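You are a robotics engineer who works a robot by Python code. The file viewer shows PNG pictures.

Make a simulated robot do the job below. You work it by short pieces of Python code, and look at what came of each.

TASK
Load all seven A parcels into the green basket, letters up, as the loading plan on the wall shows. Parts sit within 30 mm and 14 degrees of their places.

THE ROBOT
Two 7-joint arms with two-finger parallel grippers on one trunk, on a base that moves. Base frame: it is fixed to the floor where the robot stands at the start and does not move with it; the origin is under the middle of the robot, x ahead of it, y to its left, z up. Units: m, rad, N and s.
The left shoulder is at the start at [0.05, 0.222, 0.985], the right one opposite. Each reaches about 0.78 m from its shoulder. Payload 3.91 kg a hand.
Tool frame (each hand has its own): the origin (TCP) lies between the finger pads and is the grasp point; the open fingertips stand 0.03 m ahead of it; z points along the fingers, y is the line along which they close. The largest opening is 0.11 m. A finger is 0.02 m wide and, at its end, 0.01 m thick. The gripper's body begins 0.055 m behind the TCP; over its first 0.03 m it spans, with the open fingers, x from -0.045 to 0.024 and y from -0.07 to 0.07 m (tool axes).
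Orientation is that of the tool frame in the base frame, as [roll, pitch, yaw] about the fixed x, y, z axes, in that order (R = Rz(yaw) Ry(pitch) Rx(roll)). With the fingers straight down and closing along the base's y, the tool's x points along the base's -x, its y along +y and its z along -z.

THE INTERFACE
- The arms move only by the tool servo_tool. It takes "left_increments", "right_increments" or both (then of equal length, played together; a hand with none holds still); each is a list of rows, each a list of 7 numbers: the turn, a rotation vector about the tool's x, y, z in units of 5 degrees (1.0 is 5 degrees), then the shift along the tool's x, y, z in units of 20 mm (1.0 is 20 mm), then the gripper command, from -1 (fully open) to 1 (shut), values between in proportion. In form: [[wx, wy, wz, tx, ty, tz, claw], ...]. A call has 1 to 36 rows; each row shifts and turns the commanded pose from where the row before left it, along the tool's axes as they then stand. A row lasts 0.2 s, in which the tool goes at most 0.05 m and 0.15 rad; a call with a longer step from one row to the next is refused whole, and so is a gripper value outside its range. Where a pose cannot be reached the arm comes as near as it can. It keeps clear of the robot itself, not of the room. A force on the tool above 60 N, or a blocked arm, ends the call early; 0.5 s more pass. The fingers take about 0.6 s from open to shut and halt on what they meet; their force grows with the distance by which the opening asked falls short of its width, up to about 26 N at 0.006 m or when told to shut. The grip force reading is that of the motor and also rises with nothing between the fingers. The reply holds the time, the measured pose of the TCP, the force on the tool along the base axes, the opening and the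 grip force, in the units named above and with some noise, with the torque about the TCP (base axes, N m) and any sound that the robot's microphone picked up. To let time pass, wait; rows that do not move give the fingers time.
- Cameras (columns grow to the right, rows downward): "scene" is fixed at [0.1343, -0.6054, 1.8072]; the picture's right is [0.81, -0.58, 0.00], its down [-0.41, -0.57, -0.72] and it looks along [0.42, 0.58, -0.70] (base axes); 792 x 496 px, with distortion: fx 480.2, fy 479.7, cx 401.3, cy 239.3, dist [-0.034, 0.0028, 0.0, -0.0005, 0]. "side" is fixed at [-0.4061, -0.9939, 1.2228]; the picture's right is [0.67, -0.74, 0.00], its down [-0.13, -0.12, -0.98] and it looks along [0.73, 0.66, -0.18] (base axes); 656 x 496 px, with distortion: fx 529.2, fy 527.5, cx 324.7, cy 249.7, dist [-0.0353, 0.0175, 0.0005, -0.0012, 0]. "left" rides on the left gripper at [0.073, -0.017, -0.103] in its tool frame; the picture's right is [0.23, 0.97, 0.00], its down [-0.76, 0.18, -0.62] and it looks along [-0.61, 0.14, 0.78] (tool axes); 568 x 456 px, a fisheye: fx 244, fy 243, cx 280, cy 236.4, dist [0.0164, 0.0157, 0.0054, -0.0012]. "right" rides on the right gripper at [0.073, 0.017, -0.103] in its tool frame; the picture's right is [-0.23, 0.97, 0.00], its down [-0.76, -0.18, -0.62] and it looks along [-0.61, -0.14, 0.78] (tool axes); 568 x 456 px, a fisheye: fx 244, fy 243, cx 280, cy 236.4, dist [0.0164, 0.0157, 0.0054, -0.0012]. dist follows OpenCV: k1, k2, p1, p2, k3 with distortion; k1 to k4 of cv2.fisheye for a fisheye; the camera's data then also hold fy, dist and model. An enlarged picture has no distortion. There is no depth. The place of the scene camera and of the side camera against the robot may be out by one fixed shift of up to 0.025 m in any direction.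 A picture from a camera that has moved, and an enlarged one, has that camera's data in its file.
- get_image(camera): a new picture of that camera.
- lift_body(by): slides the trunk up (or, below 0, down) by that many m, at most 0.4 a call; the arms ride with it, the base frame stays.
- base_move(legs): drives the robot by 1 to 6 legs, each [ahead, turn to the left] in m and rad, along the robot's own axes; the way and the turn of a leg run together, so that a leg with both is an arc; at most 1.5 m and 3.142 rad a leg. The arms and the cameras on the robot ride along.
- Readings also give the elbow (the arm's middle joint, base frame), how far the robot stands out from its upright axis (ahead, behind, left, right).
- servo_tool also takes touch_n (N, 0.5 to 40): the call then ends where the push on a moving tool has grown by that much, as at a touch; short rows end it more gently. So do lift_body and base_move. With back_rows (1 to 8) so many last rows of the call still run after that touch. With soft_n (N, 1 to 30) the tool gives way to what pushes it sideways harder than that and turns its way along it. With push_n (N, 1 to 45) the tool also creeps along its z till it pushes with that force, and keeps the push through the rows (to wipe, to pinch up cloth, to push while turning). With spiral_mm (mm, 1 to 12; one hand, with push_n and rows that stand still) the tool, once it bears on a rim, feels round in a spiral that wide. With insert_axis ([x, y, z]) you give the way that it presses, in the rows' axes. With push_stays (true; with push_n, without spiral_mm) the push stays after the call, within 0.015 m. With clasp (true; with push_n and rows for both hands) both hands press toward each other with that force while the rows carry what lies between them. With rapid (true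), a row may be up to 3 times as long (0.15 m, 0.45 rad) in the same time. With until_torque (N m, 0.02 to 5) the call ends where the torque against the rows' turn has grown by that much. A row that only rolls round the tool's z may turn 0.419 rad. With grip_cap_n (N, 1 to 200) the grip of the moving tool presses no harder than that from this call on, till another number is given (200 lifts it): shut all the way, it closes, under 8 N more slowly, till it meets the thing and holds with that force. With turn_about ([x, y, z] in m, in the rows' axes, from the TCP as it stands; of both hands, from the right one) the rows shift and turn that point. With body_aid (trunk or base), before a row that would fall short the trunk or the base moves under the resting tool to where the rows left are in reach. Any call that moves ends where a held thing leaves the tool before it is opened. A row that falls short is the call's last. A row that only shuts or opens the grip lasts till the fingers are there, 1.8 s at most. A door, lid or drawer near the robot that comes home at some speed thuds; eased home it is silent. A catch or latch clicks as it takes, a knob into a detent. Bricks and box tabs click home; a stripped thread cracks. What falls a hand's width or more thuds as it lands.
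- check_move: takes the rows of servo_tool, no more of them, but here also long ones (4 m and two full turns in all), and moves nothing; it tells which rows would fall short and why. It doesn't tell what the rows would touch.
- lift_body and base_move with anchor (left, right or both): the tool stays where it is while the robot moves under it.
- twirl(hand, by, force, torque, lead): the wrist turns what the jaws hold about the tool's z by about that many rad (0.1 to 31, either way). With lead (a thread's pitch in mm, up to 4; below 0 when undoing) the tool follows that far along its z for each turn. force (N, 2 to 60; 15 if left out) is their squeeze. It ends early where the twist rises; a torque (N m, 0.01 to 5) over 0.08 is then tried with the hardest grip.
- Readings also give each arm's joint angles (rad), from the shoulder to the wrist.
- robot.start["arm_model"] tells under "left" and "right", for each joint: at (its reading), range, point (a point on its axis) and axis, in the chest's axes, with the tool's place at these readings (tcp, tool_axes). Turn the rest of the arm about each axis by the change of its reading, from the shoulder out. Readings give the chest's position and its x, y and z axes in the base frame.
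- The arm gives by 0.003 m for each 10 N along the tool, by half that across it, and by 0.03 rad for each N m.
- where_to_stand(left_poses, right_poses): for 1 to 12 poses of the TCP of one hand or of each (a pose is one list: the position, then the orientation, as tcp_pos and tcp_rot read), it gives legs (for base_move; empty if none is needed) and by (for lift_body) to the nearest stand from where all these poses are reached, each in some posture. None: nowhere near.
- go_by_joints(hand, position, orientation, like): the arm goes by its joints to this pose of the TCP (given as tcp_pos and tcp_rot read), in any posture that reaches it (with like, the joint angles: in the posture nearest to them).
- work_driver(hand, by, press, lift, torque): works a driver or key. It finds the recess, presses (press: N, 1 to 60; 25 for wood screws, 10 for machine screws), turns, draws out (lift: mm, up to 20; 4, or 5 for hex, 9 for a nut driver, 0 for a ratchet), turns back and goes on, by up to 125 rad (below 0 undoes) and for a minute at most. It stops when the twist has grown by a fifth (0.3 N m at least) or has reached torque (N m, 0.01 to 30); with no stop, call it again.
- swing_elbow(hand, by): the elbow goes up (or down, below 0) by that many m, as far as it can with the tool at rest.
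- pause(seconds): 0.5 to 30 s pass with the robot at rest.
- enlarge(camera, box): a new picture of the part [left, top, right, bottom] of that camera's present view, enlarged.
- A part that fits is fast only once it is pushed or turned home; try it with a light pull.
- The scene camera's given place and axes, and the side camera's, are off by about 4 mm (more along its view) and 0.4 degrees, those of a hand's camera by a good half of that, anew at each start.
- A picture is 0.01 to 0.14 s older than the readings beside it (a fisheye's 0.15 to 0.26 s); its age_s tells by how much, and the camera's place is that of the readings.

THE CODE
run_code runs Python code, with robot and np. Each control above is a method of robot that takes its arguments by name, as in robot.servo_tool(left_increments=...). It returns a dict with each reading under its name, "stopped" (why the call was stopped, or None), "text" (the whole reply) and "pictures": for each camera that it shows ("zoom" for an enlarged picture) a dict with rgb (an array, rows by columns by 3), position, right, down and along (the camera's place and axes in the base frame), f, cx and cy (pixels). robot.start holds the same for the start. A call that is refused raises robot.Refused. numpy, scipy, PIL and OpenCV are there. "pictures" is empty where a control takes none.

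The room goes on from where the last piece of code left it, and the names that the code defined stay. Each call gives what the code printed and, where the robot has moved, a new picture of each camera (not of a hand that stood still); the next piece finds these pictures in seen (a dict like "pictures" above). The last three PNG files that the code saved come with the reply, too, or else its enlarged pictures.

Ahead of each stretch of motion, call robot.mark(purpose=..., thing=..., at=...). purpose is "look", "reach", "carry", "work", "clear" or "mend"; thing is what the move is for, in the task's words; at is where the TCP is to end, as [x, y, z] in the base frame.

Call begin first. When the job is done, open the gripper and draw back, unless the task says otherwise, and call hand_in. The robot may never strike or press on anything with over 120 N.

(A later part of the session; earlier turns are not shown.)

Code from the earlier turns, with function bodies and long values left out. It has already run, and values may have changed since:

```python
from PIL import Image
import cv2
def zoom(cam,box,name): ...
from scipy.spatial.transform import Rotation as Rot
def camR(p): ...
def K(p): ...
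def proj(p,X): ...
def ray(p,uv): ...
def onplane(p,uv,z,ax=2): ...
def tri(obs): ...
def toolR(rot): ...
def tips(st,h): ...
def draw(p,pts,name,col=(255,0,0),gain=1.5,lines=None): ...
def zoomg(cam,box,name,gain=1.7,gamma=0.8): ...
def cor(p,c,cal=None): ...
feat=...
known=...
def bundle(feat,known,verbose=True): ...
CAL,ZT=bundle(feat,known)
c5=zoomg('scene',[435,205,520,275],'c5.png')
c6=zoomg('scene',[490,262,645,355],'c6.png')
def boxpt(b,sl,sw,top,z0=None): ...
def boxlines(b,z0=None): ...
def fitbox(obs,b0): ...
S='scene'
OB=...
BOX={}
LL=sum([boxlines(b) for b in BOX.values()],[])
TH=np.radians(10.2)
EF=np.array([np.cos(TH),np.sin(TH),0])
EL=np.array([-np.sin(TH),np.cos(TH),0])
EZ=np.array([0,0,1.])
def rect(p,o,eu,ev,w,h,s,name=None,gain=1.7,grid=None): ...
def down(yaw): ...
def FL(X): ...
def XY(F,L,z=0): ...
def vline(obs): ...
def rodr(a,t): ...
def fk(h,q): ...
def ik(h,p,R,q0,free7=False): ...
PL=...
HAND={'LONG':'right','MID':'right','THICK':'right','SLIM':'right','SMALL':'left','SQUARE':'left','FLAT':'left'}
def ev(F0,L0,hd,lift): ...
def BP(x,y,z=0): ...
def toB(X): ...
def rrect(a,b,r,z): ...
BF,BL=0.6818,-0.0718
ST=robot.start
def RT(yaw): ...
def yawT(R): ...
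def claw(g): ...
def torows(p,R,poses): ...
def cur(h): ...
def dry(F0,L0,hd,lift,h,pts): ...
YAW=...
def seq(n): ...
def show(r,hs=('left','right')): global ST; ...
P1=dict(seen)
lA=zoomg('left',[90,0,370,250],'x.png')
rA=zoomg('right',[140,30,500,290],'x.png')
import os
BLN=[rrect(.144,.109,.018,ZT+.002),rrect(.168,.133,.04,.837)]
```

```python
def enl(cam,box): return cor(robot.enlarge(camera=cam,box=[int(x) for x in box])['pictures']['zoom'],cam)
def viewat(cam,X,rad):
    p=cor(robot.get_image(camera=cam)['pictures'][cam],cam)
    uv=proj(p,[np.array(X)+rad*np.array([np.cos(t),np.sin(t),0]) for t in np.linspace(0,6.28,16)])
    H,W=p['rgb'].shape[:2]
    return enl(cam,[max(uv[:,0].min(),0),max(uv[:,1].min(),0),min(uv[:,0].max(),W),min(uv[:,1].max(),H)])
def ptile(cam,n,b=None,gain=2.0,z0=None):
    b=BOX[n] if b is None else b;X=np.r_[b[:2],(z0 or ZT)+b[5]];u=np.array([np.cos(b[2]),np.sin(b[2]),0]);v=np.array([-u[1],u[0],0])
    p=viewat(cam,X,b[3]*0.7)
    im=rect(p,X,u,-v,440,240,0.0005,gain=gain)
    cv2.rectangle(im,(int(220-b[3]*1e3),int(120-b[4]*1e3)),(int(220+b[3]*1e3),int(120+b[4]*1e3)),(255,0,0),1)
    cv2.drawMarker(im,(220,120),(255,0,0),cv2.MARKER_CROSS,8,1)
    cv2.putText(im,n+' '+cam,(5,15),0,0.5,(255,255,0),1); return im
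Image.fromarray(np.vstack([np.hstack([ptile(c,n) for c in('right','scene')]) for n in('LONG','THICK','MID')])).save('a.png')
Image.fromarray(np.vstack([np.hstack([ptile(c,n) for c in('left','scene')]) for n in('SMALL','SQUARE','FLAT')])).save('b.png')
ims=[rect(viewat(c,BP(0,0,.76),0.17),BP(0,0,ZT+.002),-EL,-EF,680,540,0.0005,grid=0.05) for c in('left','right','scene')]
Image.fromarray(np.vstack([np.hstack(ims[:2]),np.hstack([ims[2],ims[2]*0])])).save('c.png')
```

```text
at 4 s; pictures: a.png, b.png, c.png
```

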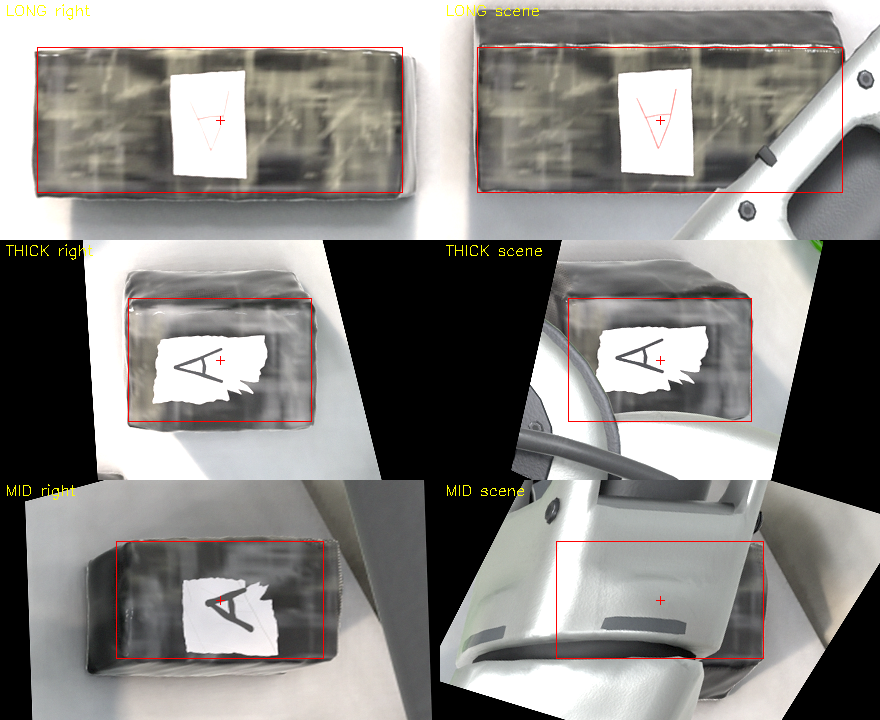

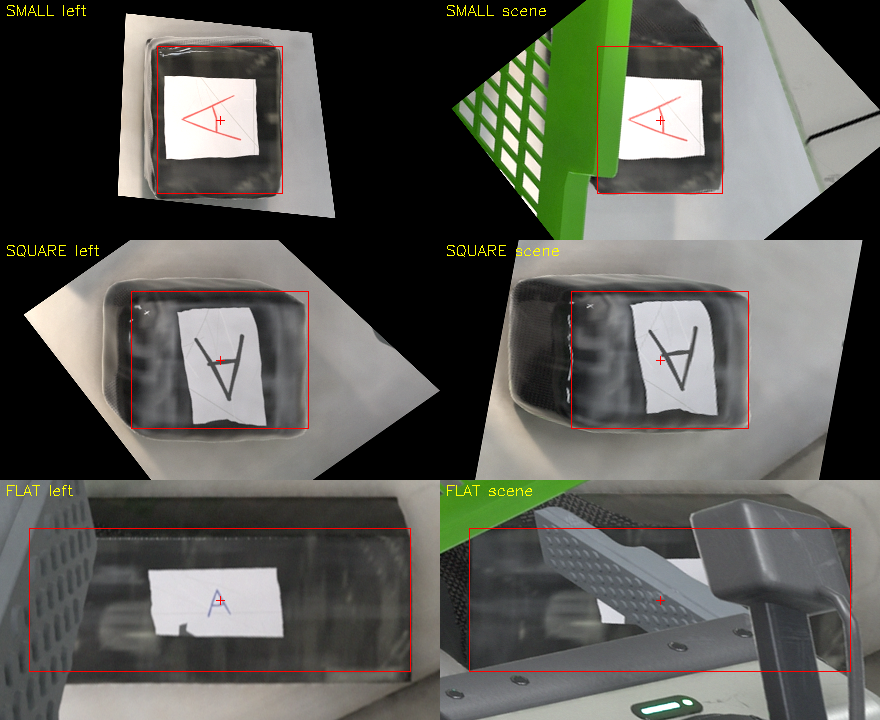

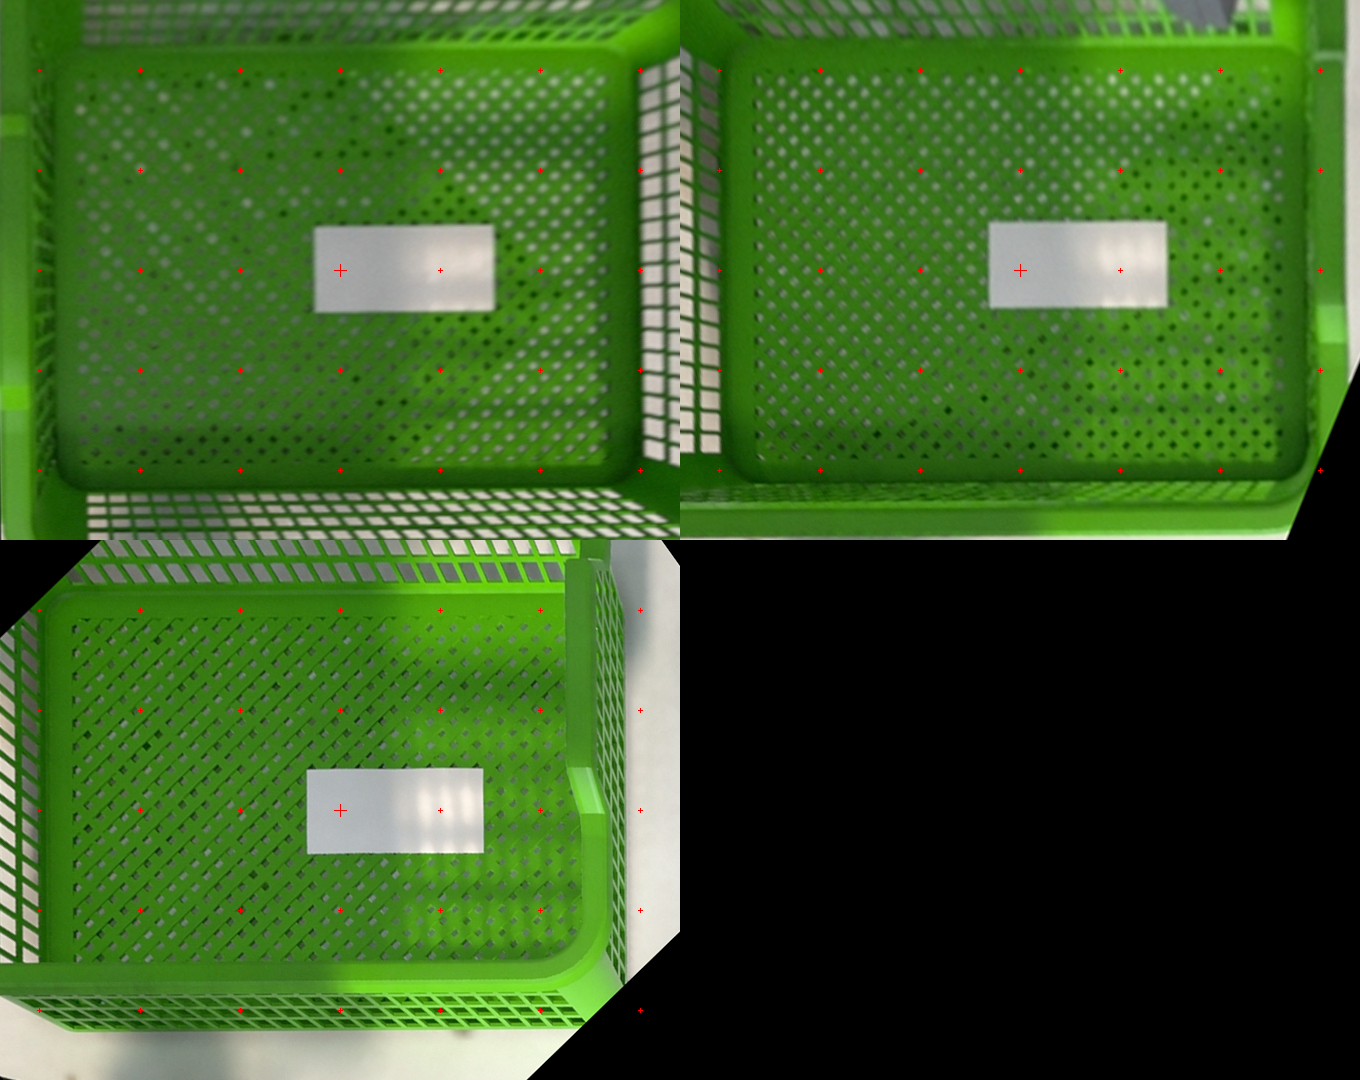

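```python
def virt(c,P,X,f):
    p={k:P[c][k] for k in('position','right','down','along')};p.update(f=f,cx=0,cy=0)
    return (c,p,proj(cor(p,c),X)[0])
def tpt(n,uv):
    b=BOX[n];u=np.array([np.cos(b[2]),np.sin(b[2]),0]);v=np.array([-u[1],u[0],0])
    return np.r_[b[:2],ZT+b[5]]+(u*(uv[0]-220)-v*(uv[1]-120))*0.0005
def vo(c,n,uv): return virt(c,P1,tpt(n,uv),2000 if c==S else 450)
def bo(c,uv): return virt(c,P1,BP((uv[0]-340)*.0005,-(uv[1]-270)*.0005,ZT+.002),2000 if c==S else 450)
f2={k:list(v) for k,v in feat.items()}
f2['L3'].append(vo('right','LONG',(170,75)));f2['L4'].append(vo('right','LONG',(244,71)));f2['L1'].append(vo('right','LONG',(246,178)));f2['L2'].append(vo('right','LONG',(174,175)))
for i,(a,b) in enumerate([((174,127),(175,118)),((267,95),(266,86))]): f2[f'K{i}']=[vo('right','THICK',a),vo(S,'THICK',b)]
for i,(a,b) in enumerate([((256,79),(262,80)),((259,155),(265,155)),((182,119.5),(188,119.5))]): f2[f'Sm{i}']=[vo('left','SMALL',a),vo(S,'SMALL',b)]
for i,(a,b) in enumerate([((178,72),(191,66)),((193,185),(206,175)),((266,186),(277,175))]): f2[f'Sq{i}']=[vo('left','SQUARE',a),vo(S,'SQUARE',b)]
for i,(a,b) in enumerate([((149,90),(371,282)),((276,88),(305,185)),((283,157),(371,163))]): f2[f'F{i}']=[vo('left','FLAT',a),(S,c5,b)]
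for i,(a,b) in enumerate([((183,100),(257,95)),((187,174),(292,142)),((278,176),(366,126))]): f2[f'M{i}']=[vo('right','MID',a),(S,c6,b)]
for i,(a,b,c) in enumerate(zip([(314,226),(494,224),(495,311),(315,312)],[(309,223),(487,221),(488,307),(309,308)],[(307,229),(483,228),(483,313),(307,313)])): f2[f'bl{i}']=[bo('left',a),bo('right',b),bo(S,c)]
f2['bl2'].append(f2.pop('bl')[1])
CAL1,ZT1=CAL,ZT
CALn,ZTn=bundle(f2,known)
```

```text
L1 scene [-0.5 -0. ] [ 0.6606 -0.3163  0.7853]
L1 side [0.7 0. ] [ 0.6606 -0.3163  0.7853]
L1 right [0.1 0.2] [ 0.6606 -0.3163  0.7853]
L1 right [ 0. -0.] [ 0.6606 -0.3163  0.7853]
L2 scene [-0.  -0.2] [ 0.6694 -0.3513  0.7857]
L2 side [0.2 0.2] [ 0.6694 -0.3513  0.7857]
L2 right [ 0. -0.] [ 0.6694 -0.3513  0.7857]
L2 right [-0.3 -0.2] [ 0.6694 -0.3513  0.7857]
L3 scene [-0.4  0.2] [ 0.6228 -0.3676  0.7856]
L3 side [ 0.1 -0.3] [ 0.6228 -0.3676  0.7856]
L3 right [-0.4 -0. ] [ 0.6228 -0.3676  0.7856]
L3 right [0.6 0.5] [ 0.6228 -0.3676  0.7856]
L4 scene [-0.3  0.2] [ 0.6099 -0.3333  0.7858]
L4 side [-0.1  0. ] [ 0.6099 -0.3333  0.7858]
L4 right [0.2 0.2] [ 0.6099 -0.3333  0.7858]
L4 right [-0.3  0.6] [ 0.6099 -0.3333  0.7858]
tFL scene [ 0.3 -0.3] [0.333  0.6295 0.7461]
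tFL left [ 0.  -0.4] [0.333  0.6295 0.7461]
tFR side [-0.4 -0.3] [ 0.5467 -0.5583  0.7459]
tFR right [-0.2  0.3] [ 0.5467 -0.5583  0.7459]
tsp scene [ 0.  -0.1] [0.5486 0.413  0.7461]
tsp left [-0.1 -0.1] [0.5486 0.413  0.7461]
tsp2 scene [-0.   0.9] [0.5127 0.2664 0.7461]
tsp2 left [0.2 0.6] [0.5127 0.2664 0.7461]
tsp2 right [0.4 0.3] [0.5127 0.2664 0.7461]
tst side [-0.7  0.7] [0.5168 0.1572 0.7463]
tst left [ 0.1 -0. ] [0.5168 0.1572 0.7463]
tst right [-0.3  1. ] [0.5168 0.1572 0.7463]
B1 scene [0.1 0. ] [ 0.8503 -0.3403  0.7911]
B1 side [-0.1  0. ] [ 0.8503 -0.3403  0.7911]
B2 scene [-0.1 -0. ] [ 0.9025 -0.3582  0.7893]
B2 side [ 0. -0.] [ 0.9025 -0.3582  0.7893]
B3 scene [0.2 0. ] [ 0.8872 -0.3938  0.7891]
B3 side [-0.1  0. ] [ 0.8872 -0.3938  0.7891]
B4 scene [1.2 0.3] [ 0.8369 -0.3745  0.7899]
B4 side [-0.8  0.1] [ 0.8369 -0.3745  0.7899]
S1 scene [-0.4 -0.1] [ 1.0583 -0.277   0.7897]
S1 side [ 0.3 -0. ] [ 1.0583 -0.277   0.7897]
S3 scene [-0.4 -0.1] [ 1.0328 -0.3113  0.7898]
S3 side [ 0.3 -0. ] [ 1.0328 -0.3113  0.7898]
K0 right [ 0.  -0.3] [ 0.7893 -0.2123  0.7974]
K0 scene [ 0.2 -0.1] [ 0.7893 -0.2123  0.7974]
K1 right [ 0.  -0.4] [ 0.7936 -0.1632  0.796 ]
K1 scene [ 0.2 -0.1] [ 0.7936 -0.1632  0.796 ]
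Sm0 left [ 0.1 -0. ] [0.6836 0.3114 0.7887]
Sm0 scene [0.1 0. ] [0.6836 0.3114 0.7887]
Sm1 left [ 0.1 -0.1] [0.7194 0.3228 0.7889]
Sm1 scene [ 0.1 -0. ] [0.7194 0.3228 0.7889]
Sm2 left [-0.  0.] [0.7128 0.2814 0.7883]
Sm2 scene [-0.1  0. ] [0.7128 0.2814 0.7883]
Sq0 left [-0.3  0.5] [0.8463 0.3323 0.7894]
Sq0 scene [-0.4  0.2] [0.8463 0.3323 0.7894]
Sq1 left [-0.1  0.4] [0.8984 0.3151 0.7902]
Sq1 scene [-0.2  0.2] [0.8984 0.3151 0.7902]
Sq2 left [-0.   0.1] [0.9135 0.3468 0.7906]
Sq2 scene [-0.  0.] [0.9135 0.3468 0.7906]
F0 left [-0.   0.1] [0.9015 0.0923 0.7822]
F0 scene [-0.  0.] [0.9015 0.0923 0.7822]
F1 left [-0.1  0.4] [0.9178 0.1534 0.7828]
F1 scene [-0.1  0.1] [0.9178 0.1534 0.7828]
F2 left [ 0.  -0.3] [0.9513 0.1475 0.7823]
F2 scene [ 0.1 -0.1] [0.9513 0.1475 0.7823]
M0 right [-0.1 -0.3] [ 0.9645 -0.1188  0.7828]
M0 scene [ 0.1 -0.1] [ 0.9645 -0.1188  0.7828]
M1 right [-0.1 -0.3] [ 0.9533 -0.1541  0.7843]
M1 scene [ 0.1 -0.1] [ 0.9533 -0.1541  0.7843]
M2 right [-0.2 -0.4] [ 0.9965 -0.1697  0.783 ]
M2 scene [ 0.1 -0.2] [ 0.9965 -0.1697  0.783 ]
bl0 left [0. 0.] [0.7042 0.069  0.7503]
bl0 right [-0.  -0.1] [0.7042 0.069  0.7503]
bl0 scene [ 0. -0.] [0.7042 0.069  0.7503]
bl1 left [ 0.2 -0.4] [ 0.7206 -0.0186  0.7507]
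bl1 right [ 0.1 -0.4] [ 0.7206 -0.0186  0.7507]
bl1 scene [ 0.7 -0.2] [ 0.7206 -0.0186  0.7507]
bl2 left [ 0.7 -0.3] [ 0.678  -0.0263  0.7508]
bl2 right [ 0.4 -0.9] [ 0.678  -0.0263  0.7508]
bl2 scene [0.4 0.1] [ 0.678  -0.0263  0.7508]
bl2 right [-1.3  1.4] [ 0.678  -0.0263  0.7508]
bl3 left [-0.1  0.2] [0.6621 0.0612 0.7509]
bl3 right [-0.2 -0.2] [0.6621 0.0612 0.7509]
bl3 scene [-0.1 -0.1] [0.6621 0.0612 0.7509]
k scene [ 1.1 -0.9]
k scene [-0.4 -1.5]
k scene [-0.4  1. ]
k side [1.1 0.2]
k side [ 1.2 -1. ]
k side [-0.1 -0.7]
k side [ 0.5 -1.6]
k left [-3.7 -1.9]
k left [-4.5  0.4]
k left [-2.8 -0.9]
k left [-2.3 -0.6]
k right [-1.3 -1.8]
k right [-1.8  0.5]
k right [ 0.8 -3.3]
k right [ 3.5 -0. ]
[[-0.0108  0.0036 -0.0042  0.0041 -0.0067 -0.0004]
 [-0.0091 -0.0006 -0.0091  0.0026  0.0011 -0.0043]
 [-0.0018  0.0001  0.0046  0.0029 -0.0018 -0.0031]
 [-0.0016  0.0001 -0.0006  0.0023  0.0046 -0.0009]] [-0.0118  0.0013  0.0014  0.7461] 0.001068461393410067 19.965137846610425
at 4 s; pictures: none, as the robot has not moved
```

```python
CAL,ZT=CALn,ZTn
T1=np.r_[tips(ST,'left'),tips(ST,'right')]
g4=robot.enlarge(camera='scene',box=[385,140,525,300])['pictures']['zoom']
g5=robot.enlarge(camera='scene',box=[375,130,455,200])['pictures']['zoom']
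g6=robot.enlarge(camera='scene',box=[460,235,540,300])['pictures']['zoom']
for g,n in((g5,'a.png'),(g6,'b.png')):
    draw(cor(g,S),T1,n); print(proj(cor(g,S),T1).round(1).tolist())
```

```text
[[184.6, 236.9], [230.2, 220.3], [216.4, 207.2], [171.0, 223.6], [343.7, 391.3], [390.7, 372.9], [406.2, 387.5], [359.0, 406.1], [783.5, 876.2], [836.2, 850.8], [815.4, 830.7], [762.9, 855.8], [1027.3, 1118.2], [1081.6, 1089.1], [1105.6, 1112.4], [1051.1, 1141.9]]
[[-482.5, -549.4], [-433.4, -567.2], [-448.3, -581.4], [-497.2, -563.7], [-311.1, -383.1], [-260.4, -402.9], [-243.8, -387.1], [-294.6, -367.0], [162.8, 139.5], [219.6, 112.2], [197.2, 90.5], [140.6, 117.5], [425.5, 400.3], [484.1, 368.9], [509.9, 394.0], [451.2, 425.8]]
at 4 s; pictures: a.png, b.png
```

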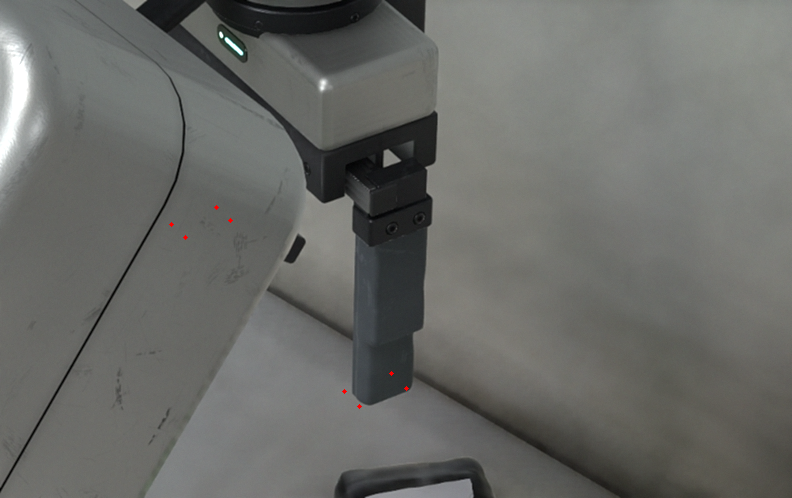

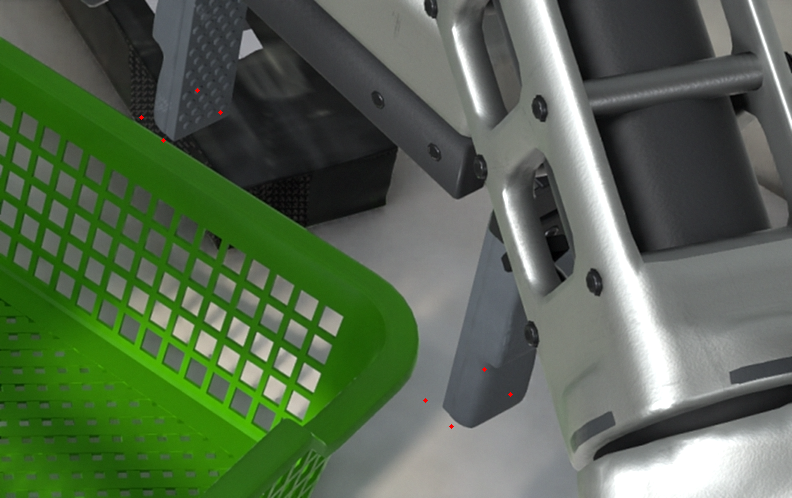

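```python
k2=known+[(S,g5,(352,392),T1[4]),(S,g5,(367,406),T1[7]),(S,g5,(414,388),T1[6]),(S,g6,(175,141),T1[8]),(S,g6,(231,114),T1[9]),(S,g6,(442,406),T1[12]),(S,g6,(468,431),T1[15]),(S,g6,(526,399),T1[14])]
CAL,ZT=bundle(f2,k2,False)
def top(n): return [tri([(cor(p,c),uv) for c,p,uv in f2[k]])[0] for k in f2 if k.startswith(n)]
for n in('L','K','Sm','Sq','F','M','bl'): print(n,np.round([FL(x) for x in top(n)],4).tolist())
for n,(o,b0) in OB.items():
    BOX[n],e=fitbox(o,b0); print(n,BOX[n].round(4),FL(BOX[n][:2]).round(4),np.degrees(BOX[n][2]-TH).round(1),round(e,1))
ims=[rect(viewat(c,BP(0,0,.76),0.17),BP(0,0,0.751),-EL,-EF,680,540,0.0005,grid=0.05) for c in('left','right')]
ims+=[rect(viewat(c,BP(0,0,.83),0.19),BP(0,0,0.835),-EL,-EF,680,540,0.0006,grid=0.05) for c in('right','scene')]
Image.fromarray(np.vstack([np.hstack(ims[:2]),np.hstack(ims[2:])])).save('c.png')
```

```text
[[-0.019   0.0016 -0.0015  0.0055 -0.0119  0.0012]
 [-0.0149 -0.0012 -0.0058  0.0027 -0.0019 -0.0036]
 [-0.0014 -0.0003  0.0052  0.0022 -0.0004 -0.004 ]
 [-0.0012 -0.     -0.0011  0.0012  0.0039 -0.0014]] [-0.0151  0.0078  0.0013  0.7472] 0.001033378757338373 31.983414599432734
L [[0.5931, -0.4265, 0.7863], [0.5957, -0.4624, 0.7867], [0.5468, -0.4701, 0.7866], [0.5402, -0.4342, 0.7867]]
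K [[0.738, -0.3473, 0.7989], [0.7511, -0.2999, 0.7975]]
Sm [[0.7276, 0.1855, 0.7884], [0.7649, 0.1904, 0.7887], [0.7509, 0.1508, 0.7882]]
Sq [[0.8908, 0.1767, 0.7899], [0.9386, 0.1506, 0.7909], [0.9592, 0.1789, 0.7912]]
F [[0.9022, -0.0684, 0.7832], [0.9289, -0.0114, 0.7837], [0.961, -0.0232, 0.7833]]
M [[0.9273, -0.2866, 0.7838], [0.91, -0.3194, 0.7853], [0.95, -0.3423, 0.7839]]
bl [[0.7046, -0.0561, 0.7511], [0.7051, -0.145, 0.7517], [0.662, -0.1446, 0.7509], [0.6619, -0.0563, 0.7516]]
LONG [ 0.6389 -0.3376  1.8687  0.1838  0.0731  0.0369] [ 0.569  -0.4454] 96.9 3.2
THICK [ 0.7996 -0.1897  1.1616  0.0923  0.062   0.0483] [ 0.7534 -0.3283] 56.4 3.8
MID [ 0.9899 -0.133  -0.3279  0.105   0.0594  0.0291] [ 0.9507 -0.3062] -29.0 3.4
SLIM [ 1.0409 -0.2996  1.6974  0.1107  0.0476  0.0398] [ 0.9714 -0.4792] 87.1 2.4
FLAT [0.9315 0.1214 1.2971 0.1913 0.0719 0.0328] [ 0.9383 -0.0454] 64.1 2.1
SQUARE [0.8865 0.3455 1.1269 0.0894 0.0693 0.0293] [0.9337 0.183 ] 54.4 4.1
SMALL [0.7106 0.3003 1.8431 0.0622 0.0742 0.0371] [0.7525 0.1698] 95.4 2.8
at 4 s; pictures: c.png
```

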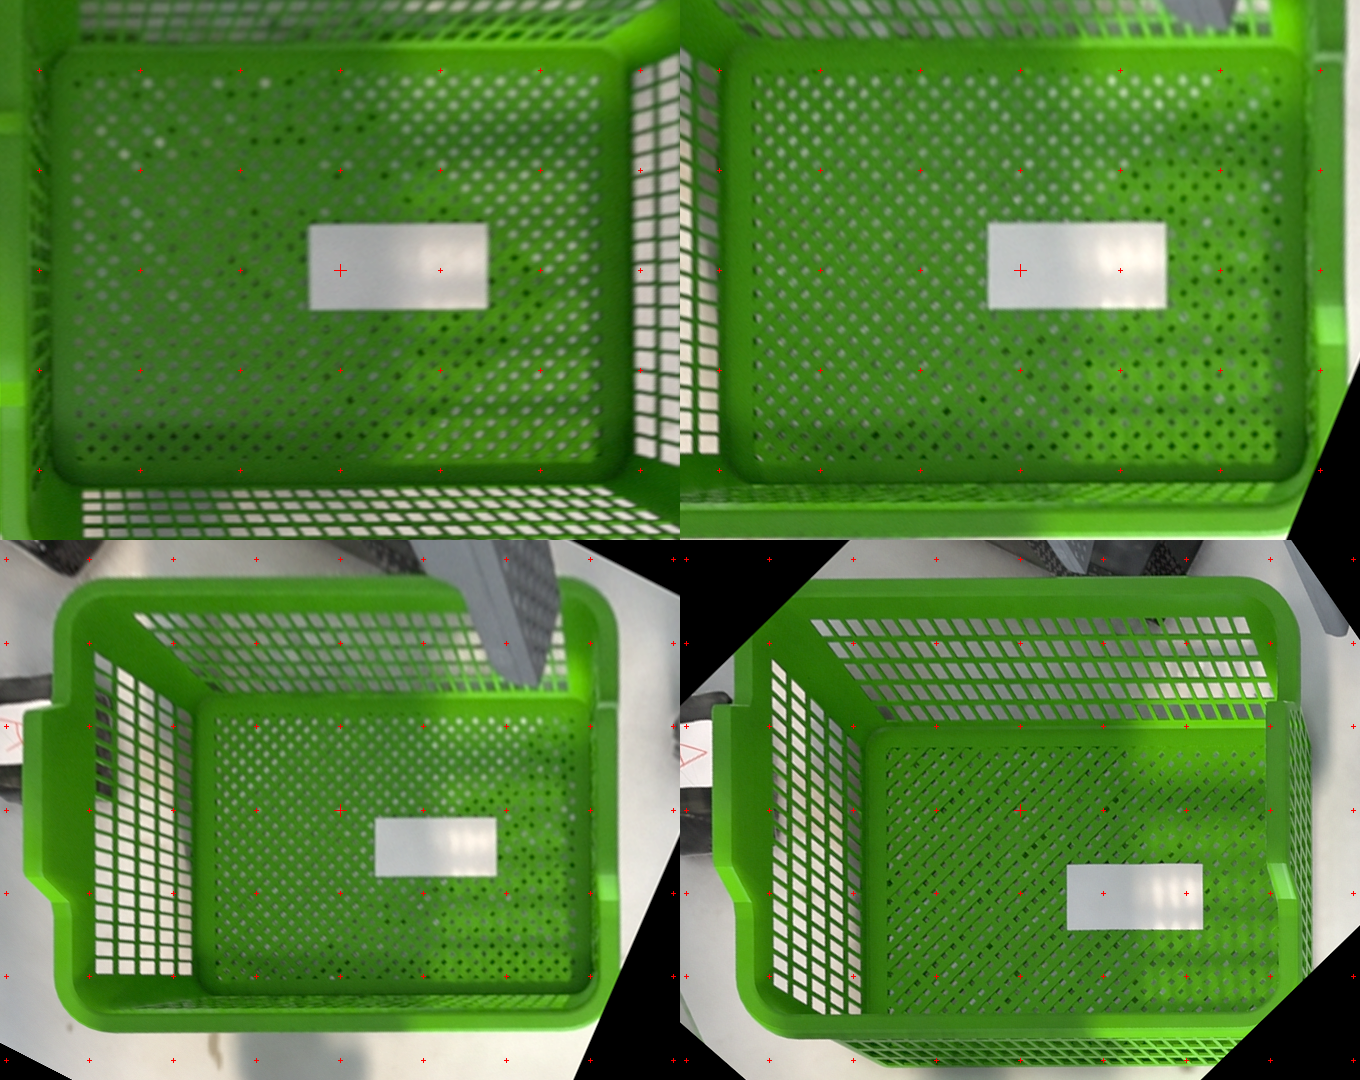

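```python
BF,BL=0.6838,-0.0708; ZF=0.751
for n,z in dict(LONG=.7866,THICK=.798,SMALL=.7884,SQUARE=.7905,FLAT=.7834,MID=.7843,SLIM=.791).items(): BOX[n][5]=z-ZT
GAP={'left':0.11,'right':0.11}
def sm(x): x=np.clip(x,0,1); return x*x*(3-2*x)
def plan(h,pts,yaw=None,gap=None,rad=0.06,v=0.22,acc=0.45,ys=(0,0),gs=(0,0),R1=None,start=None):
    """rounded path through pts; the turn / the finger change run from ys[0] m after the start to ys[1] m before the end"""
    p0,R0,g0=start if start else (*cur(h),GAP[h])
    P=[p0]+[np.array(p,float) for p in pts]; rads=rad if hasattr(rad,'__len__') else [rad]*len(P)
    C=[P[0]]
    for i in range(1,len(P)-1):
        a,b=P[i-1]-P[i],P[i+1]-P[i];la,lb=np.linalg.norm(a),np.linalg.norm(b);r=rads[i-1]
        A=P[i]+a/la*min(r,la*(1 if i==1 else .5));B=P[i]+b/lb*min(r,lb*(1 if i==len(P)-2 else .5))
        C+=[(1-t)**2*A+2*t*(1-t)*P[i]+t*t*B for t in np.linspace(0,1,20)]
    C=np.array(C+[P[-1]]);s=np.r_[0,np.cumsum(np.linalg.norm(np.diff(C,axis=0),axis=1)+1e-9)];Ls=s[-1]
    R1=R1 if R1 is not None else (RT(yaw) if yaw is not None else RT(yawT(R0))); w=Rot.from_matrix(R0.T@R1).as_rotvec()
    g1=g0 if gap is None else gap
    fr=lambda x,sp:(lambda u:0.5*sm(u)+0.5*np.clip(u,0,1))((x-sp[0])/max(Ls-sp[0]-sp[1],1e-6))
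    ss=np.linspace(0,Ls,400);ds=ss[1];ang=fr(ss,ys)*np.linalg.norm(w)
    vv=np.minimum(v,0.66/np.maximum(np.abs(np.gradient(ang,ds)),1e-6));vv[0]=vv[-1]=0
    for i in range(1,400): vv[i]=min(vv[i],np.sqrt(vv[i-1]**2+2*acc*ds))
    for i in range(398,-1,-1): vv[i]=min(vv[i],np.sqrt(vv[i+1]**2+2*acc*0.6*ds))
    tt=np.r_[0,np.cumsum(2*ds/(vv[1:]+vv[:-1]))];n=int(np.ceil(tt[-1]/0.2))
    out=[]
    for x in np.interp(np.linspace(0,tt[-1],n+1)[1:],tt,ss):
        out.append((np.array([np.interp(x,s,C[:,k]) for k in range(3)]),R0@Rot.from_rotvec(w*fr(x,ys)).as_matrix(),g0+(g1-g0)*fr(x,gs)))
    return out
def run(check=True,**kw):
    ps={h:kw.pop(h) for h in('left','right') if h in kw}; n=max(len(p) for p in ps.values())
    a={h+'_increments':torows(*cur(h),p+[p[-1]]*(n-len(p))) for h,p in ps.items()}
    if check:
        t=robot.check_move(**a)['text']
        if t.count('every row is in reach')<1 or 'short' in t: print('NOT RUN',t); raise SystemExit
    r=robot.servo_tool(**a,**kw)
    for h,p in ps.items(): GAP[h]=p[-1][2]
    print(n,'rows',end=' '); show(r,list(ps)); return r
def mark(purpose,thing,at): robot.mark(purpose=purpose,thing=thing,at=[float(x) for x in at])
def grip(h,g,**kw): p,R=cur(h); return run(False,**{h:[(p,R,g)]},**kw)
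G=np.r_[BOX['LONG'][:2],0.795]
mark('reach','LONG A parcel',G)
ps=plan('right',[G+EZ*0.11,G],yaw=-83.1,ys=(0,0.05))
r=run(right=ps)
```

```text
14 rows stopped: None t 7.0 base [ 0.287 -0.063] -13.8 chest z 1.0551
right FL [ 0.5702 -0.4442  0.7956] B [ 373.4 -113.6] yaw -83.0 z-axis [-0.    -0.002 -1.   ] gap 0.1101 gf 0.0 force FL [0.1 0.2 0. ] tq [0.01, 0.02, -0.02] 
   q [1.618, 1.241, -1.874, 2.063, -1.682, 1.337, -1.103] elbow [ 0.329 -0.581  1.055]
right joints allow a turn about the tool's z of [4.014, -1.92]
at 7 s; pictures: scene, right, side
```

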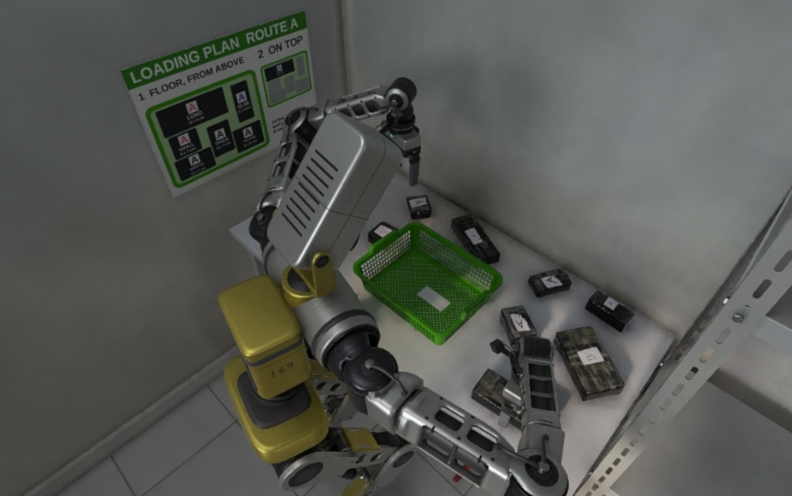

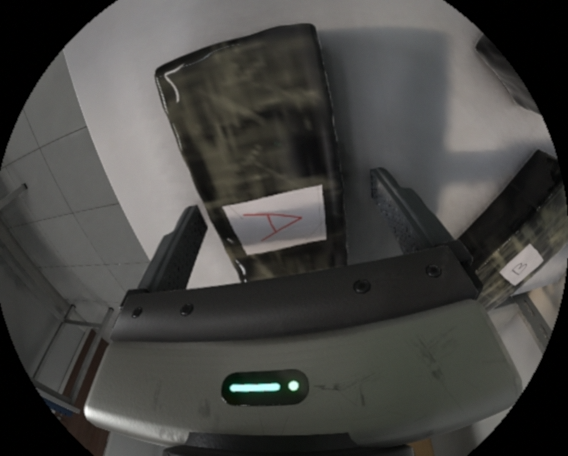

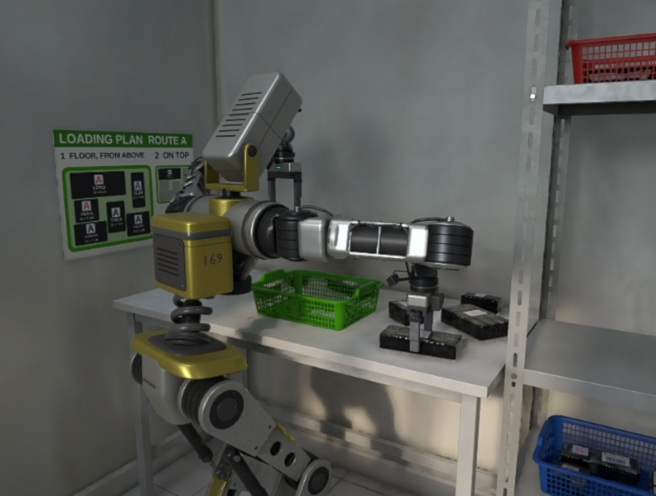

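```python
r=grip('right',0.0)
def hview(h,z,name,w=900,hh=600,s=0.00025,gain=1.8,grid=0.02,c=None):
    p,R=cur(h); X=np.r_[p[:2],z] if c is None else c
    cam=cor(robot.get_image(camera=h)['pictures'][h],h)
    R=RT(yawT(R))
    return rect(cam,X,R[:,0],R[:,1],w,hh,s,name,gain=gain,grid=grid)
hview('right',0.7866,'a.png');
```

```text
1 rows stopped: None t 7.9 base [ 0.287 -0.063] -13.8 chest z 1.0551
right FL [ 0.5703 -0.4442  0.7954] B [ 373.4 -113.5] yaw -83.0 z-axis [-0.002 -0.002 -1.   ] gap 0.0776 gf 26.2 force FL [-0.6 -0.7  0.9] tq [0.11, 0.06, 0.0] 
   q [1.618, 1.241, -1.874, 2.061, -1.682, 1.337, -1.103] elbow [ 0.328 -0.582  1.054]
left_mean force [0.15, -0.1, 0.14]
right_mean force [-0.13, 0.19, 0.09]
right joints allow a turn about the tool's z of [4.014, -1.92]
at 8 s; pictures: scene, right, side, a.png
```

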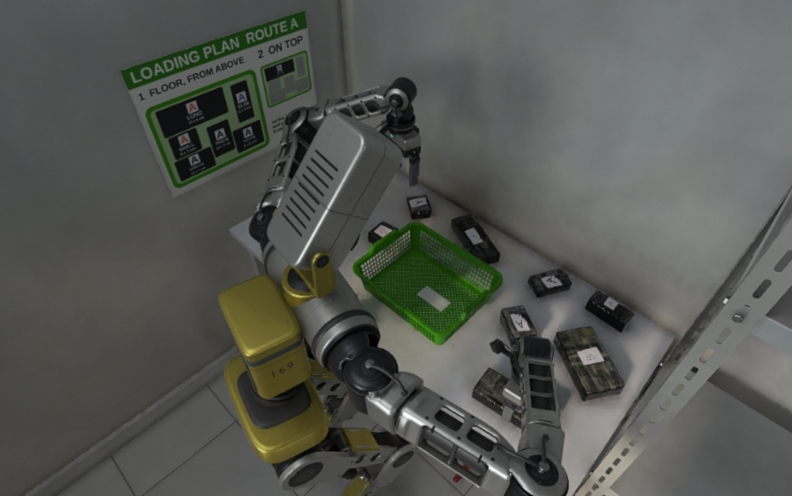

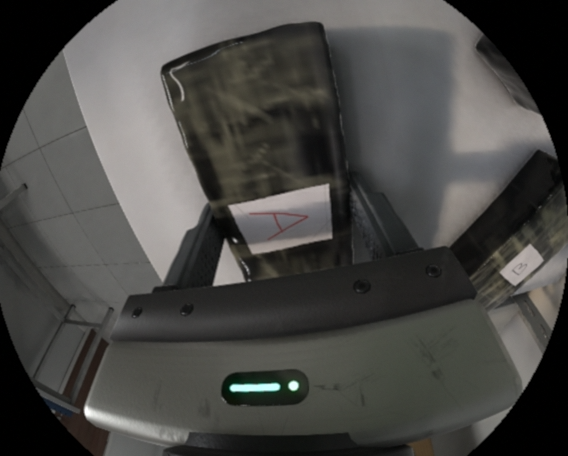

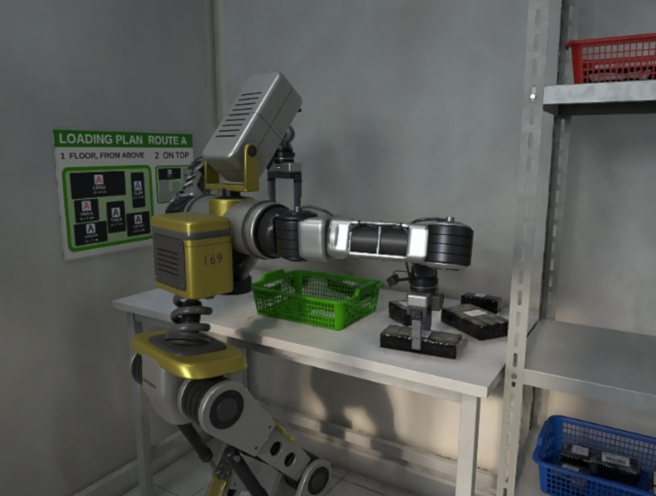

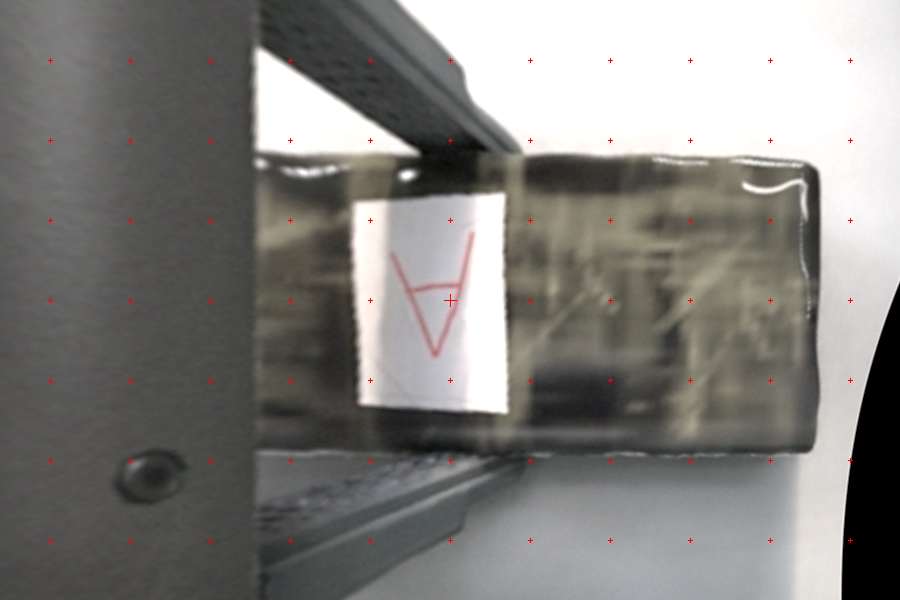

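```python
p,_=cur('right'); Q=BP(-0.039,0.058,0.7995)
mark('carry','LONG A parcel',Q)
pr=plan('right',[np.r_[p[:2],0.94],np.r_[Q[:2],0.94],np.r_[Q[:2],0.87]],yaw=-90,rad=[0.11,0.06],ys=(0.04,0.05))
pl=plan('left',[XY(0.735,0.17,1.08)],v=0.08)
r=run(right=pr,left=pl)
zoomg('side',[245,200,395,345],'a.png');
```

```text
17 rows stopped: None t 11.7 base [ 0.287 -0.063] -13.8 chest z 1.055
left FL [0.7348 0.1712 1.0792] B [-242.   51.] yaw -13.8 z-axis [ 0.001 -0.001 -1.   ] gap 0.11 gf 0.1 force FL [ 1.3 -0.2  0.4] tq [-0.02, 0.01, 0.01] 
   q [2.197, 1.124, -1.635, 1.742, -1.197, 2.011, -2.449] elbow [0.565 0.364 1.14 ]
right FL [ 0.7408 -0.0343  0.8706] B [-36.5  57. ] yaw -90.1 z-axis [ 0.003  0.002 -1.   ] gap 0.0776 gf 25.9 force FL [ 0.6  0.7 -2.3] tq [0.05, 0.01, -0.02] 
   q [1.698, -0.234, -1.74, 1.068, -1.365, 1.454, -0.529] elbow [ 0.579 -0.273  1.09 ]
left joints allow a turn about the tool's z of [0.524, -5.585]
right joints allow a turn about the tool's z of [3.665, -2.443]
at 12 s; pictures: scene, right, left, side, a.png
```

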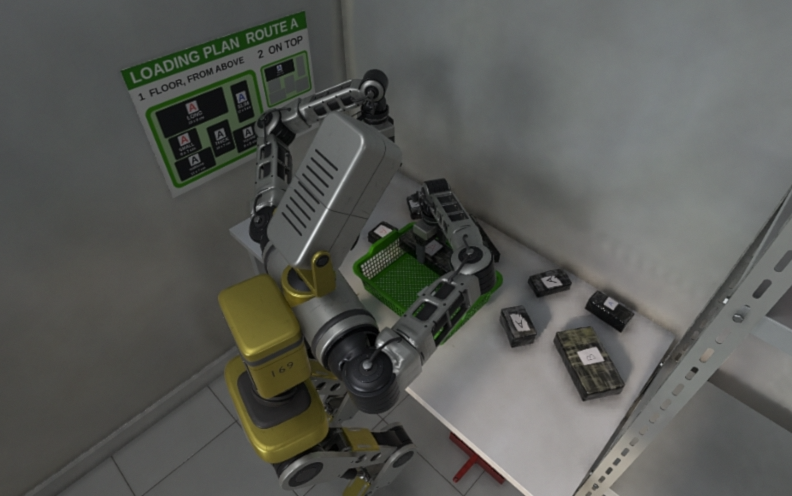

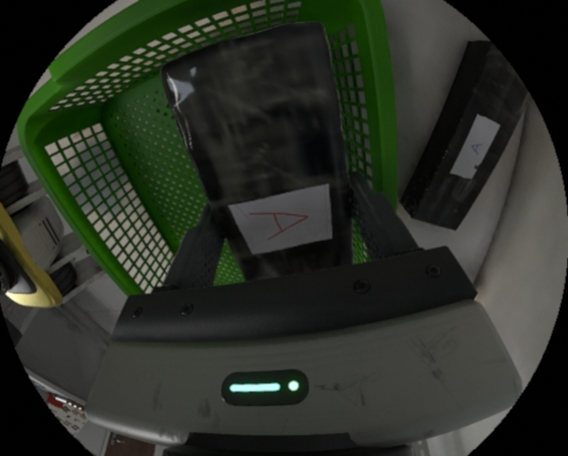

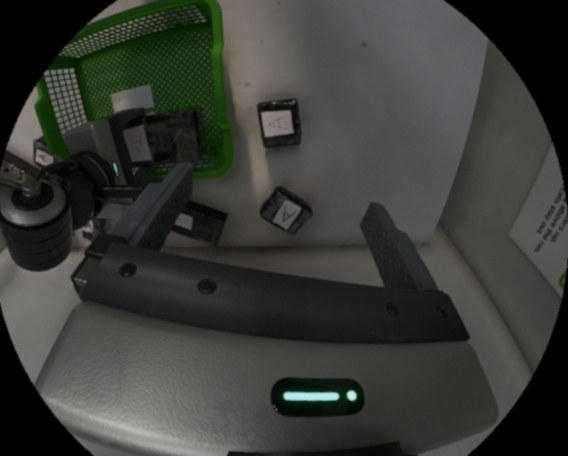

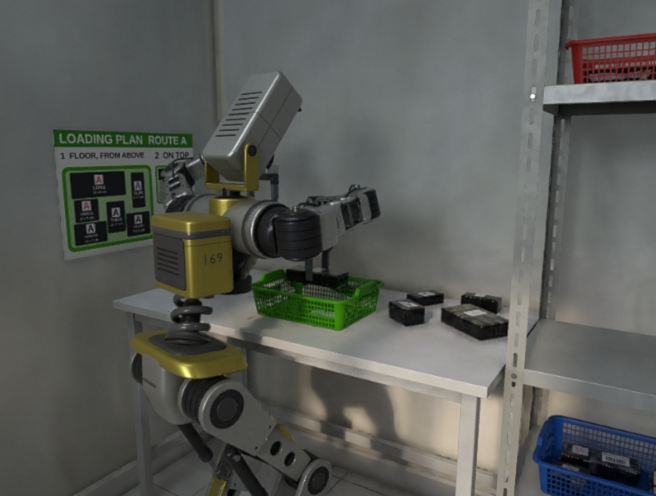

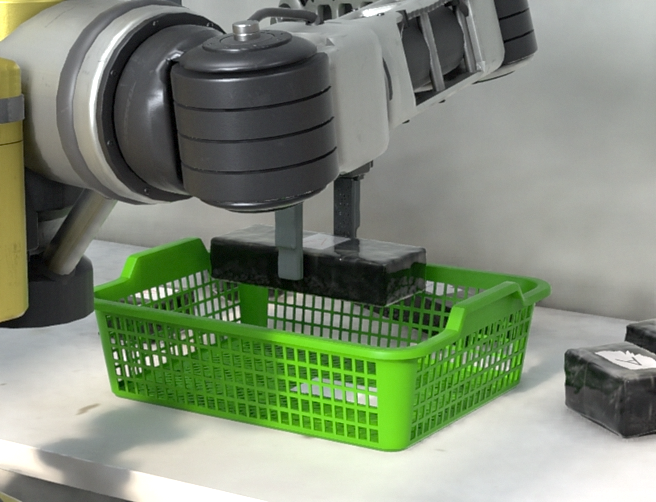

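```python
def bview(cam,z,name=None,gain=2.0,s=0.0004,w=900,hh=720,c=(0,0),rim=False,zoomin=False,boxes=()):
    p=viewat(cam,BP(*c,z),min(w,hh)*s*0.6) if zoomin else cor(robot.get_image(camera=cam)['pictures'][cam],cam)
    im=rect(p,BP(*c,z),-EL,-EF,w,hh,s,gain=gain,grid=0.05)
    f=lambda L:np.round([[(w/2+(toB(x)[0]-c[0])/s)*16,(hh/2-(toB(x)[1]-c[1])/s)*16] for x in L]).astype(np.int32)
    t=(z-ZF)/0.085
    Ls=[rrect(.144+.014*t,.109+.015*t,.018+.012*t,z)]+([rrect(.170,.137,.04,z)] if rim else [])
    for L in Ls: cv2.polylines(im,[f(L)],False,(255,255,0),1,cv2.LINE_AA,4)
    for x,y,a,b in boxes: cv2.polylines(im,[f([BP((x+i*a/2)/1e3,(y+j*b/2)/1e3) for i,j in((1,1),(1,-1),(-1,-1),(-1,1))])],True,(0,255,255),1,cv2.LINE_AA,4)
    if name: Image.fromarray(im).save(name)
    return im
bview('right',0.835,'a.png',rim=True);
```

```text
at 12 s; pictures: a.png
```

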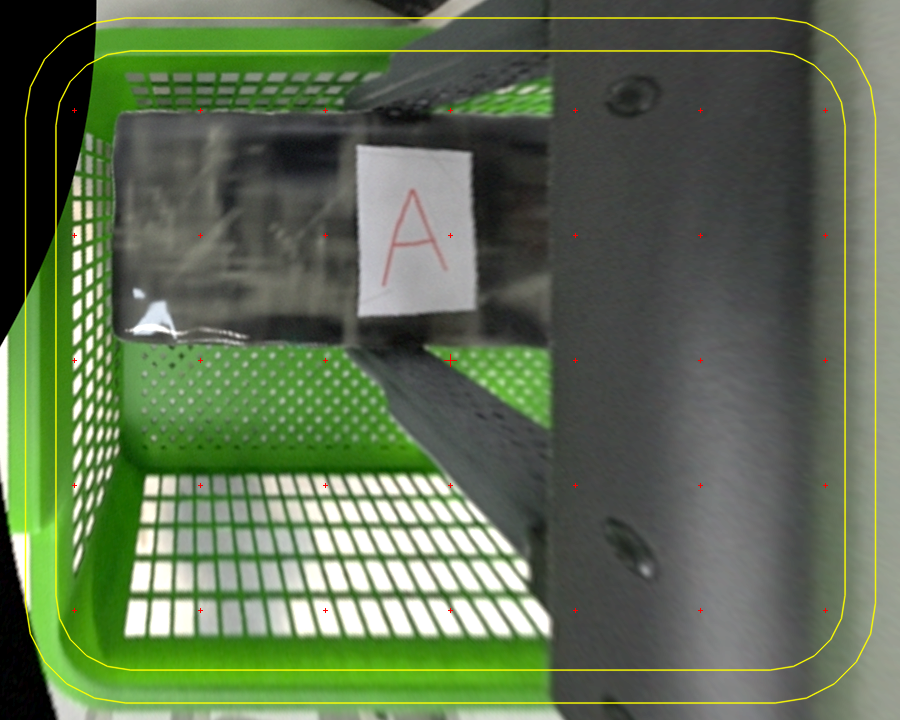

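```python
bview('left',ZF,'a.png',zoomin=True);bview('left',0.835,'b.png',zoomin=True,rim=True);bview('right',ZF,'c.png');
```

```text
at 12 s; pictures: a.png, b.png, c.png
```

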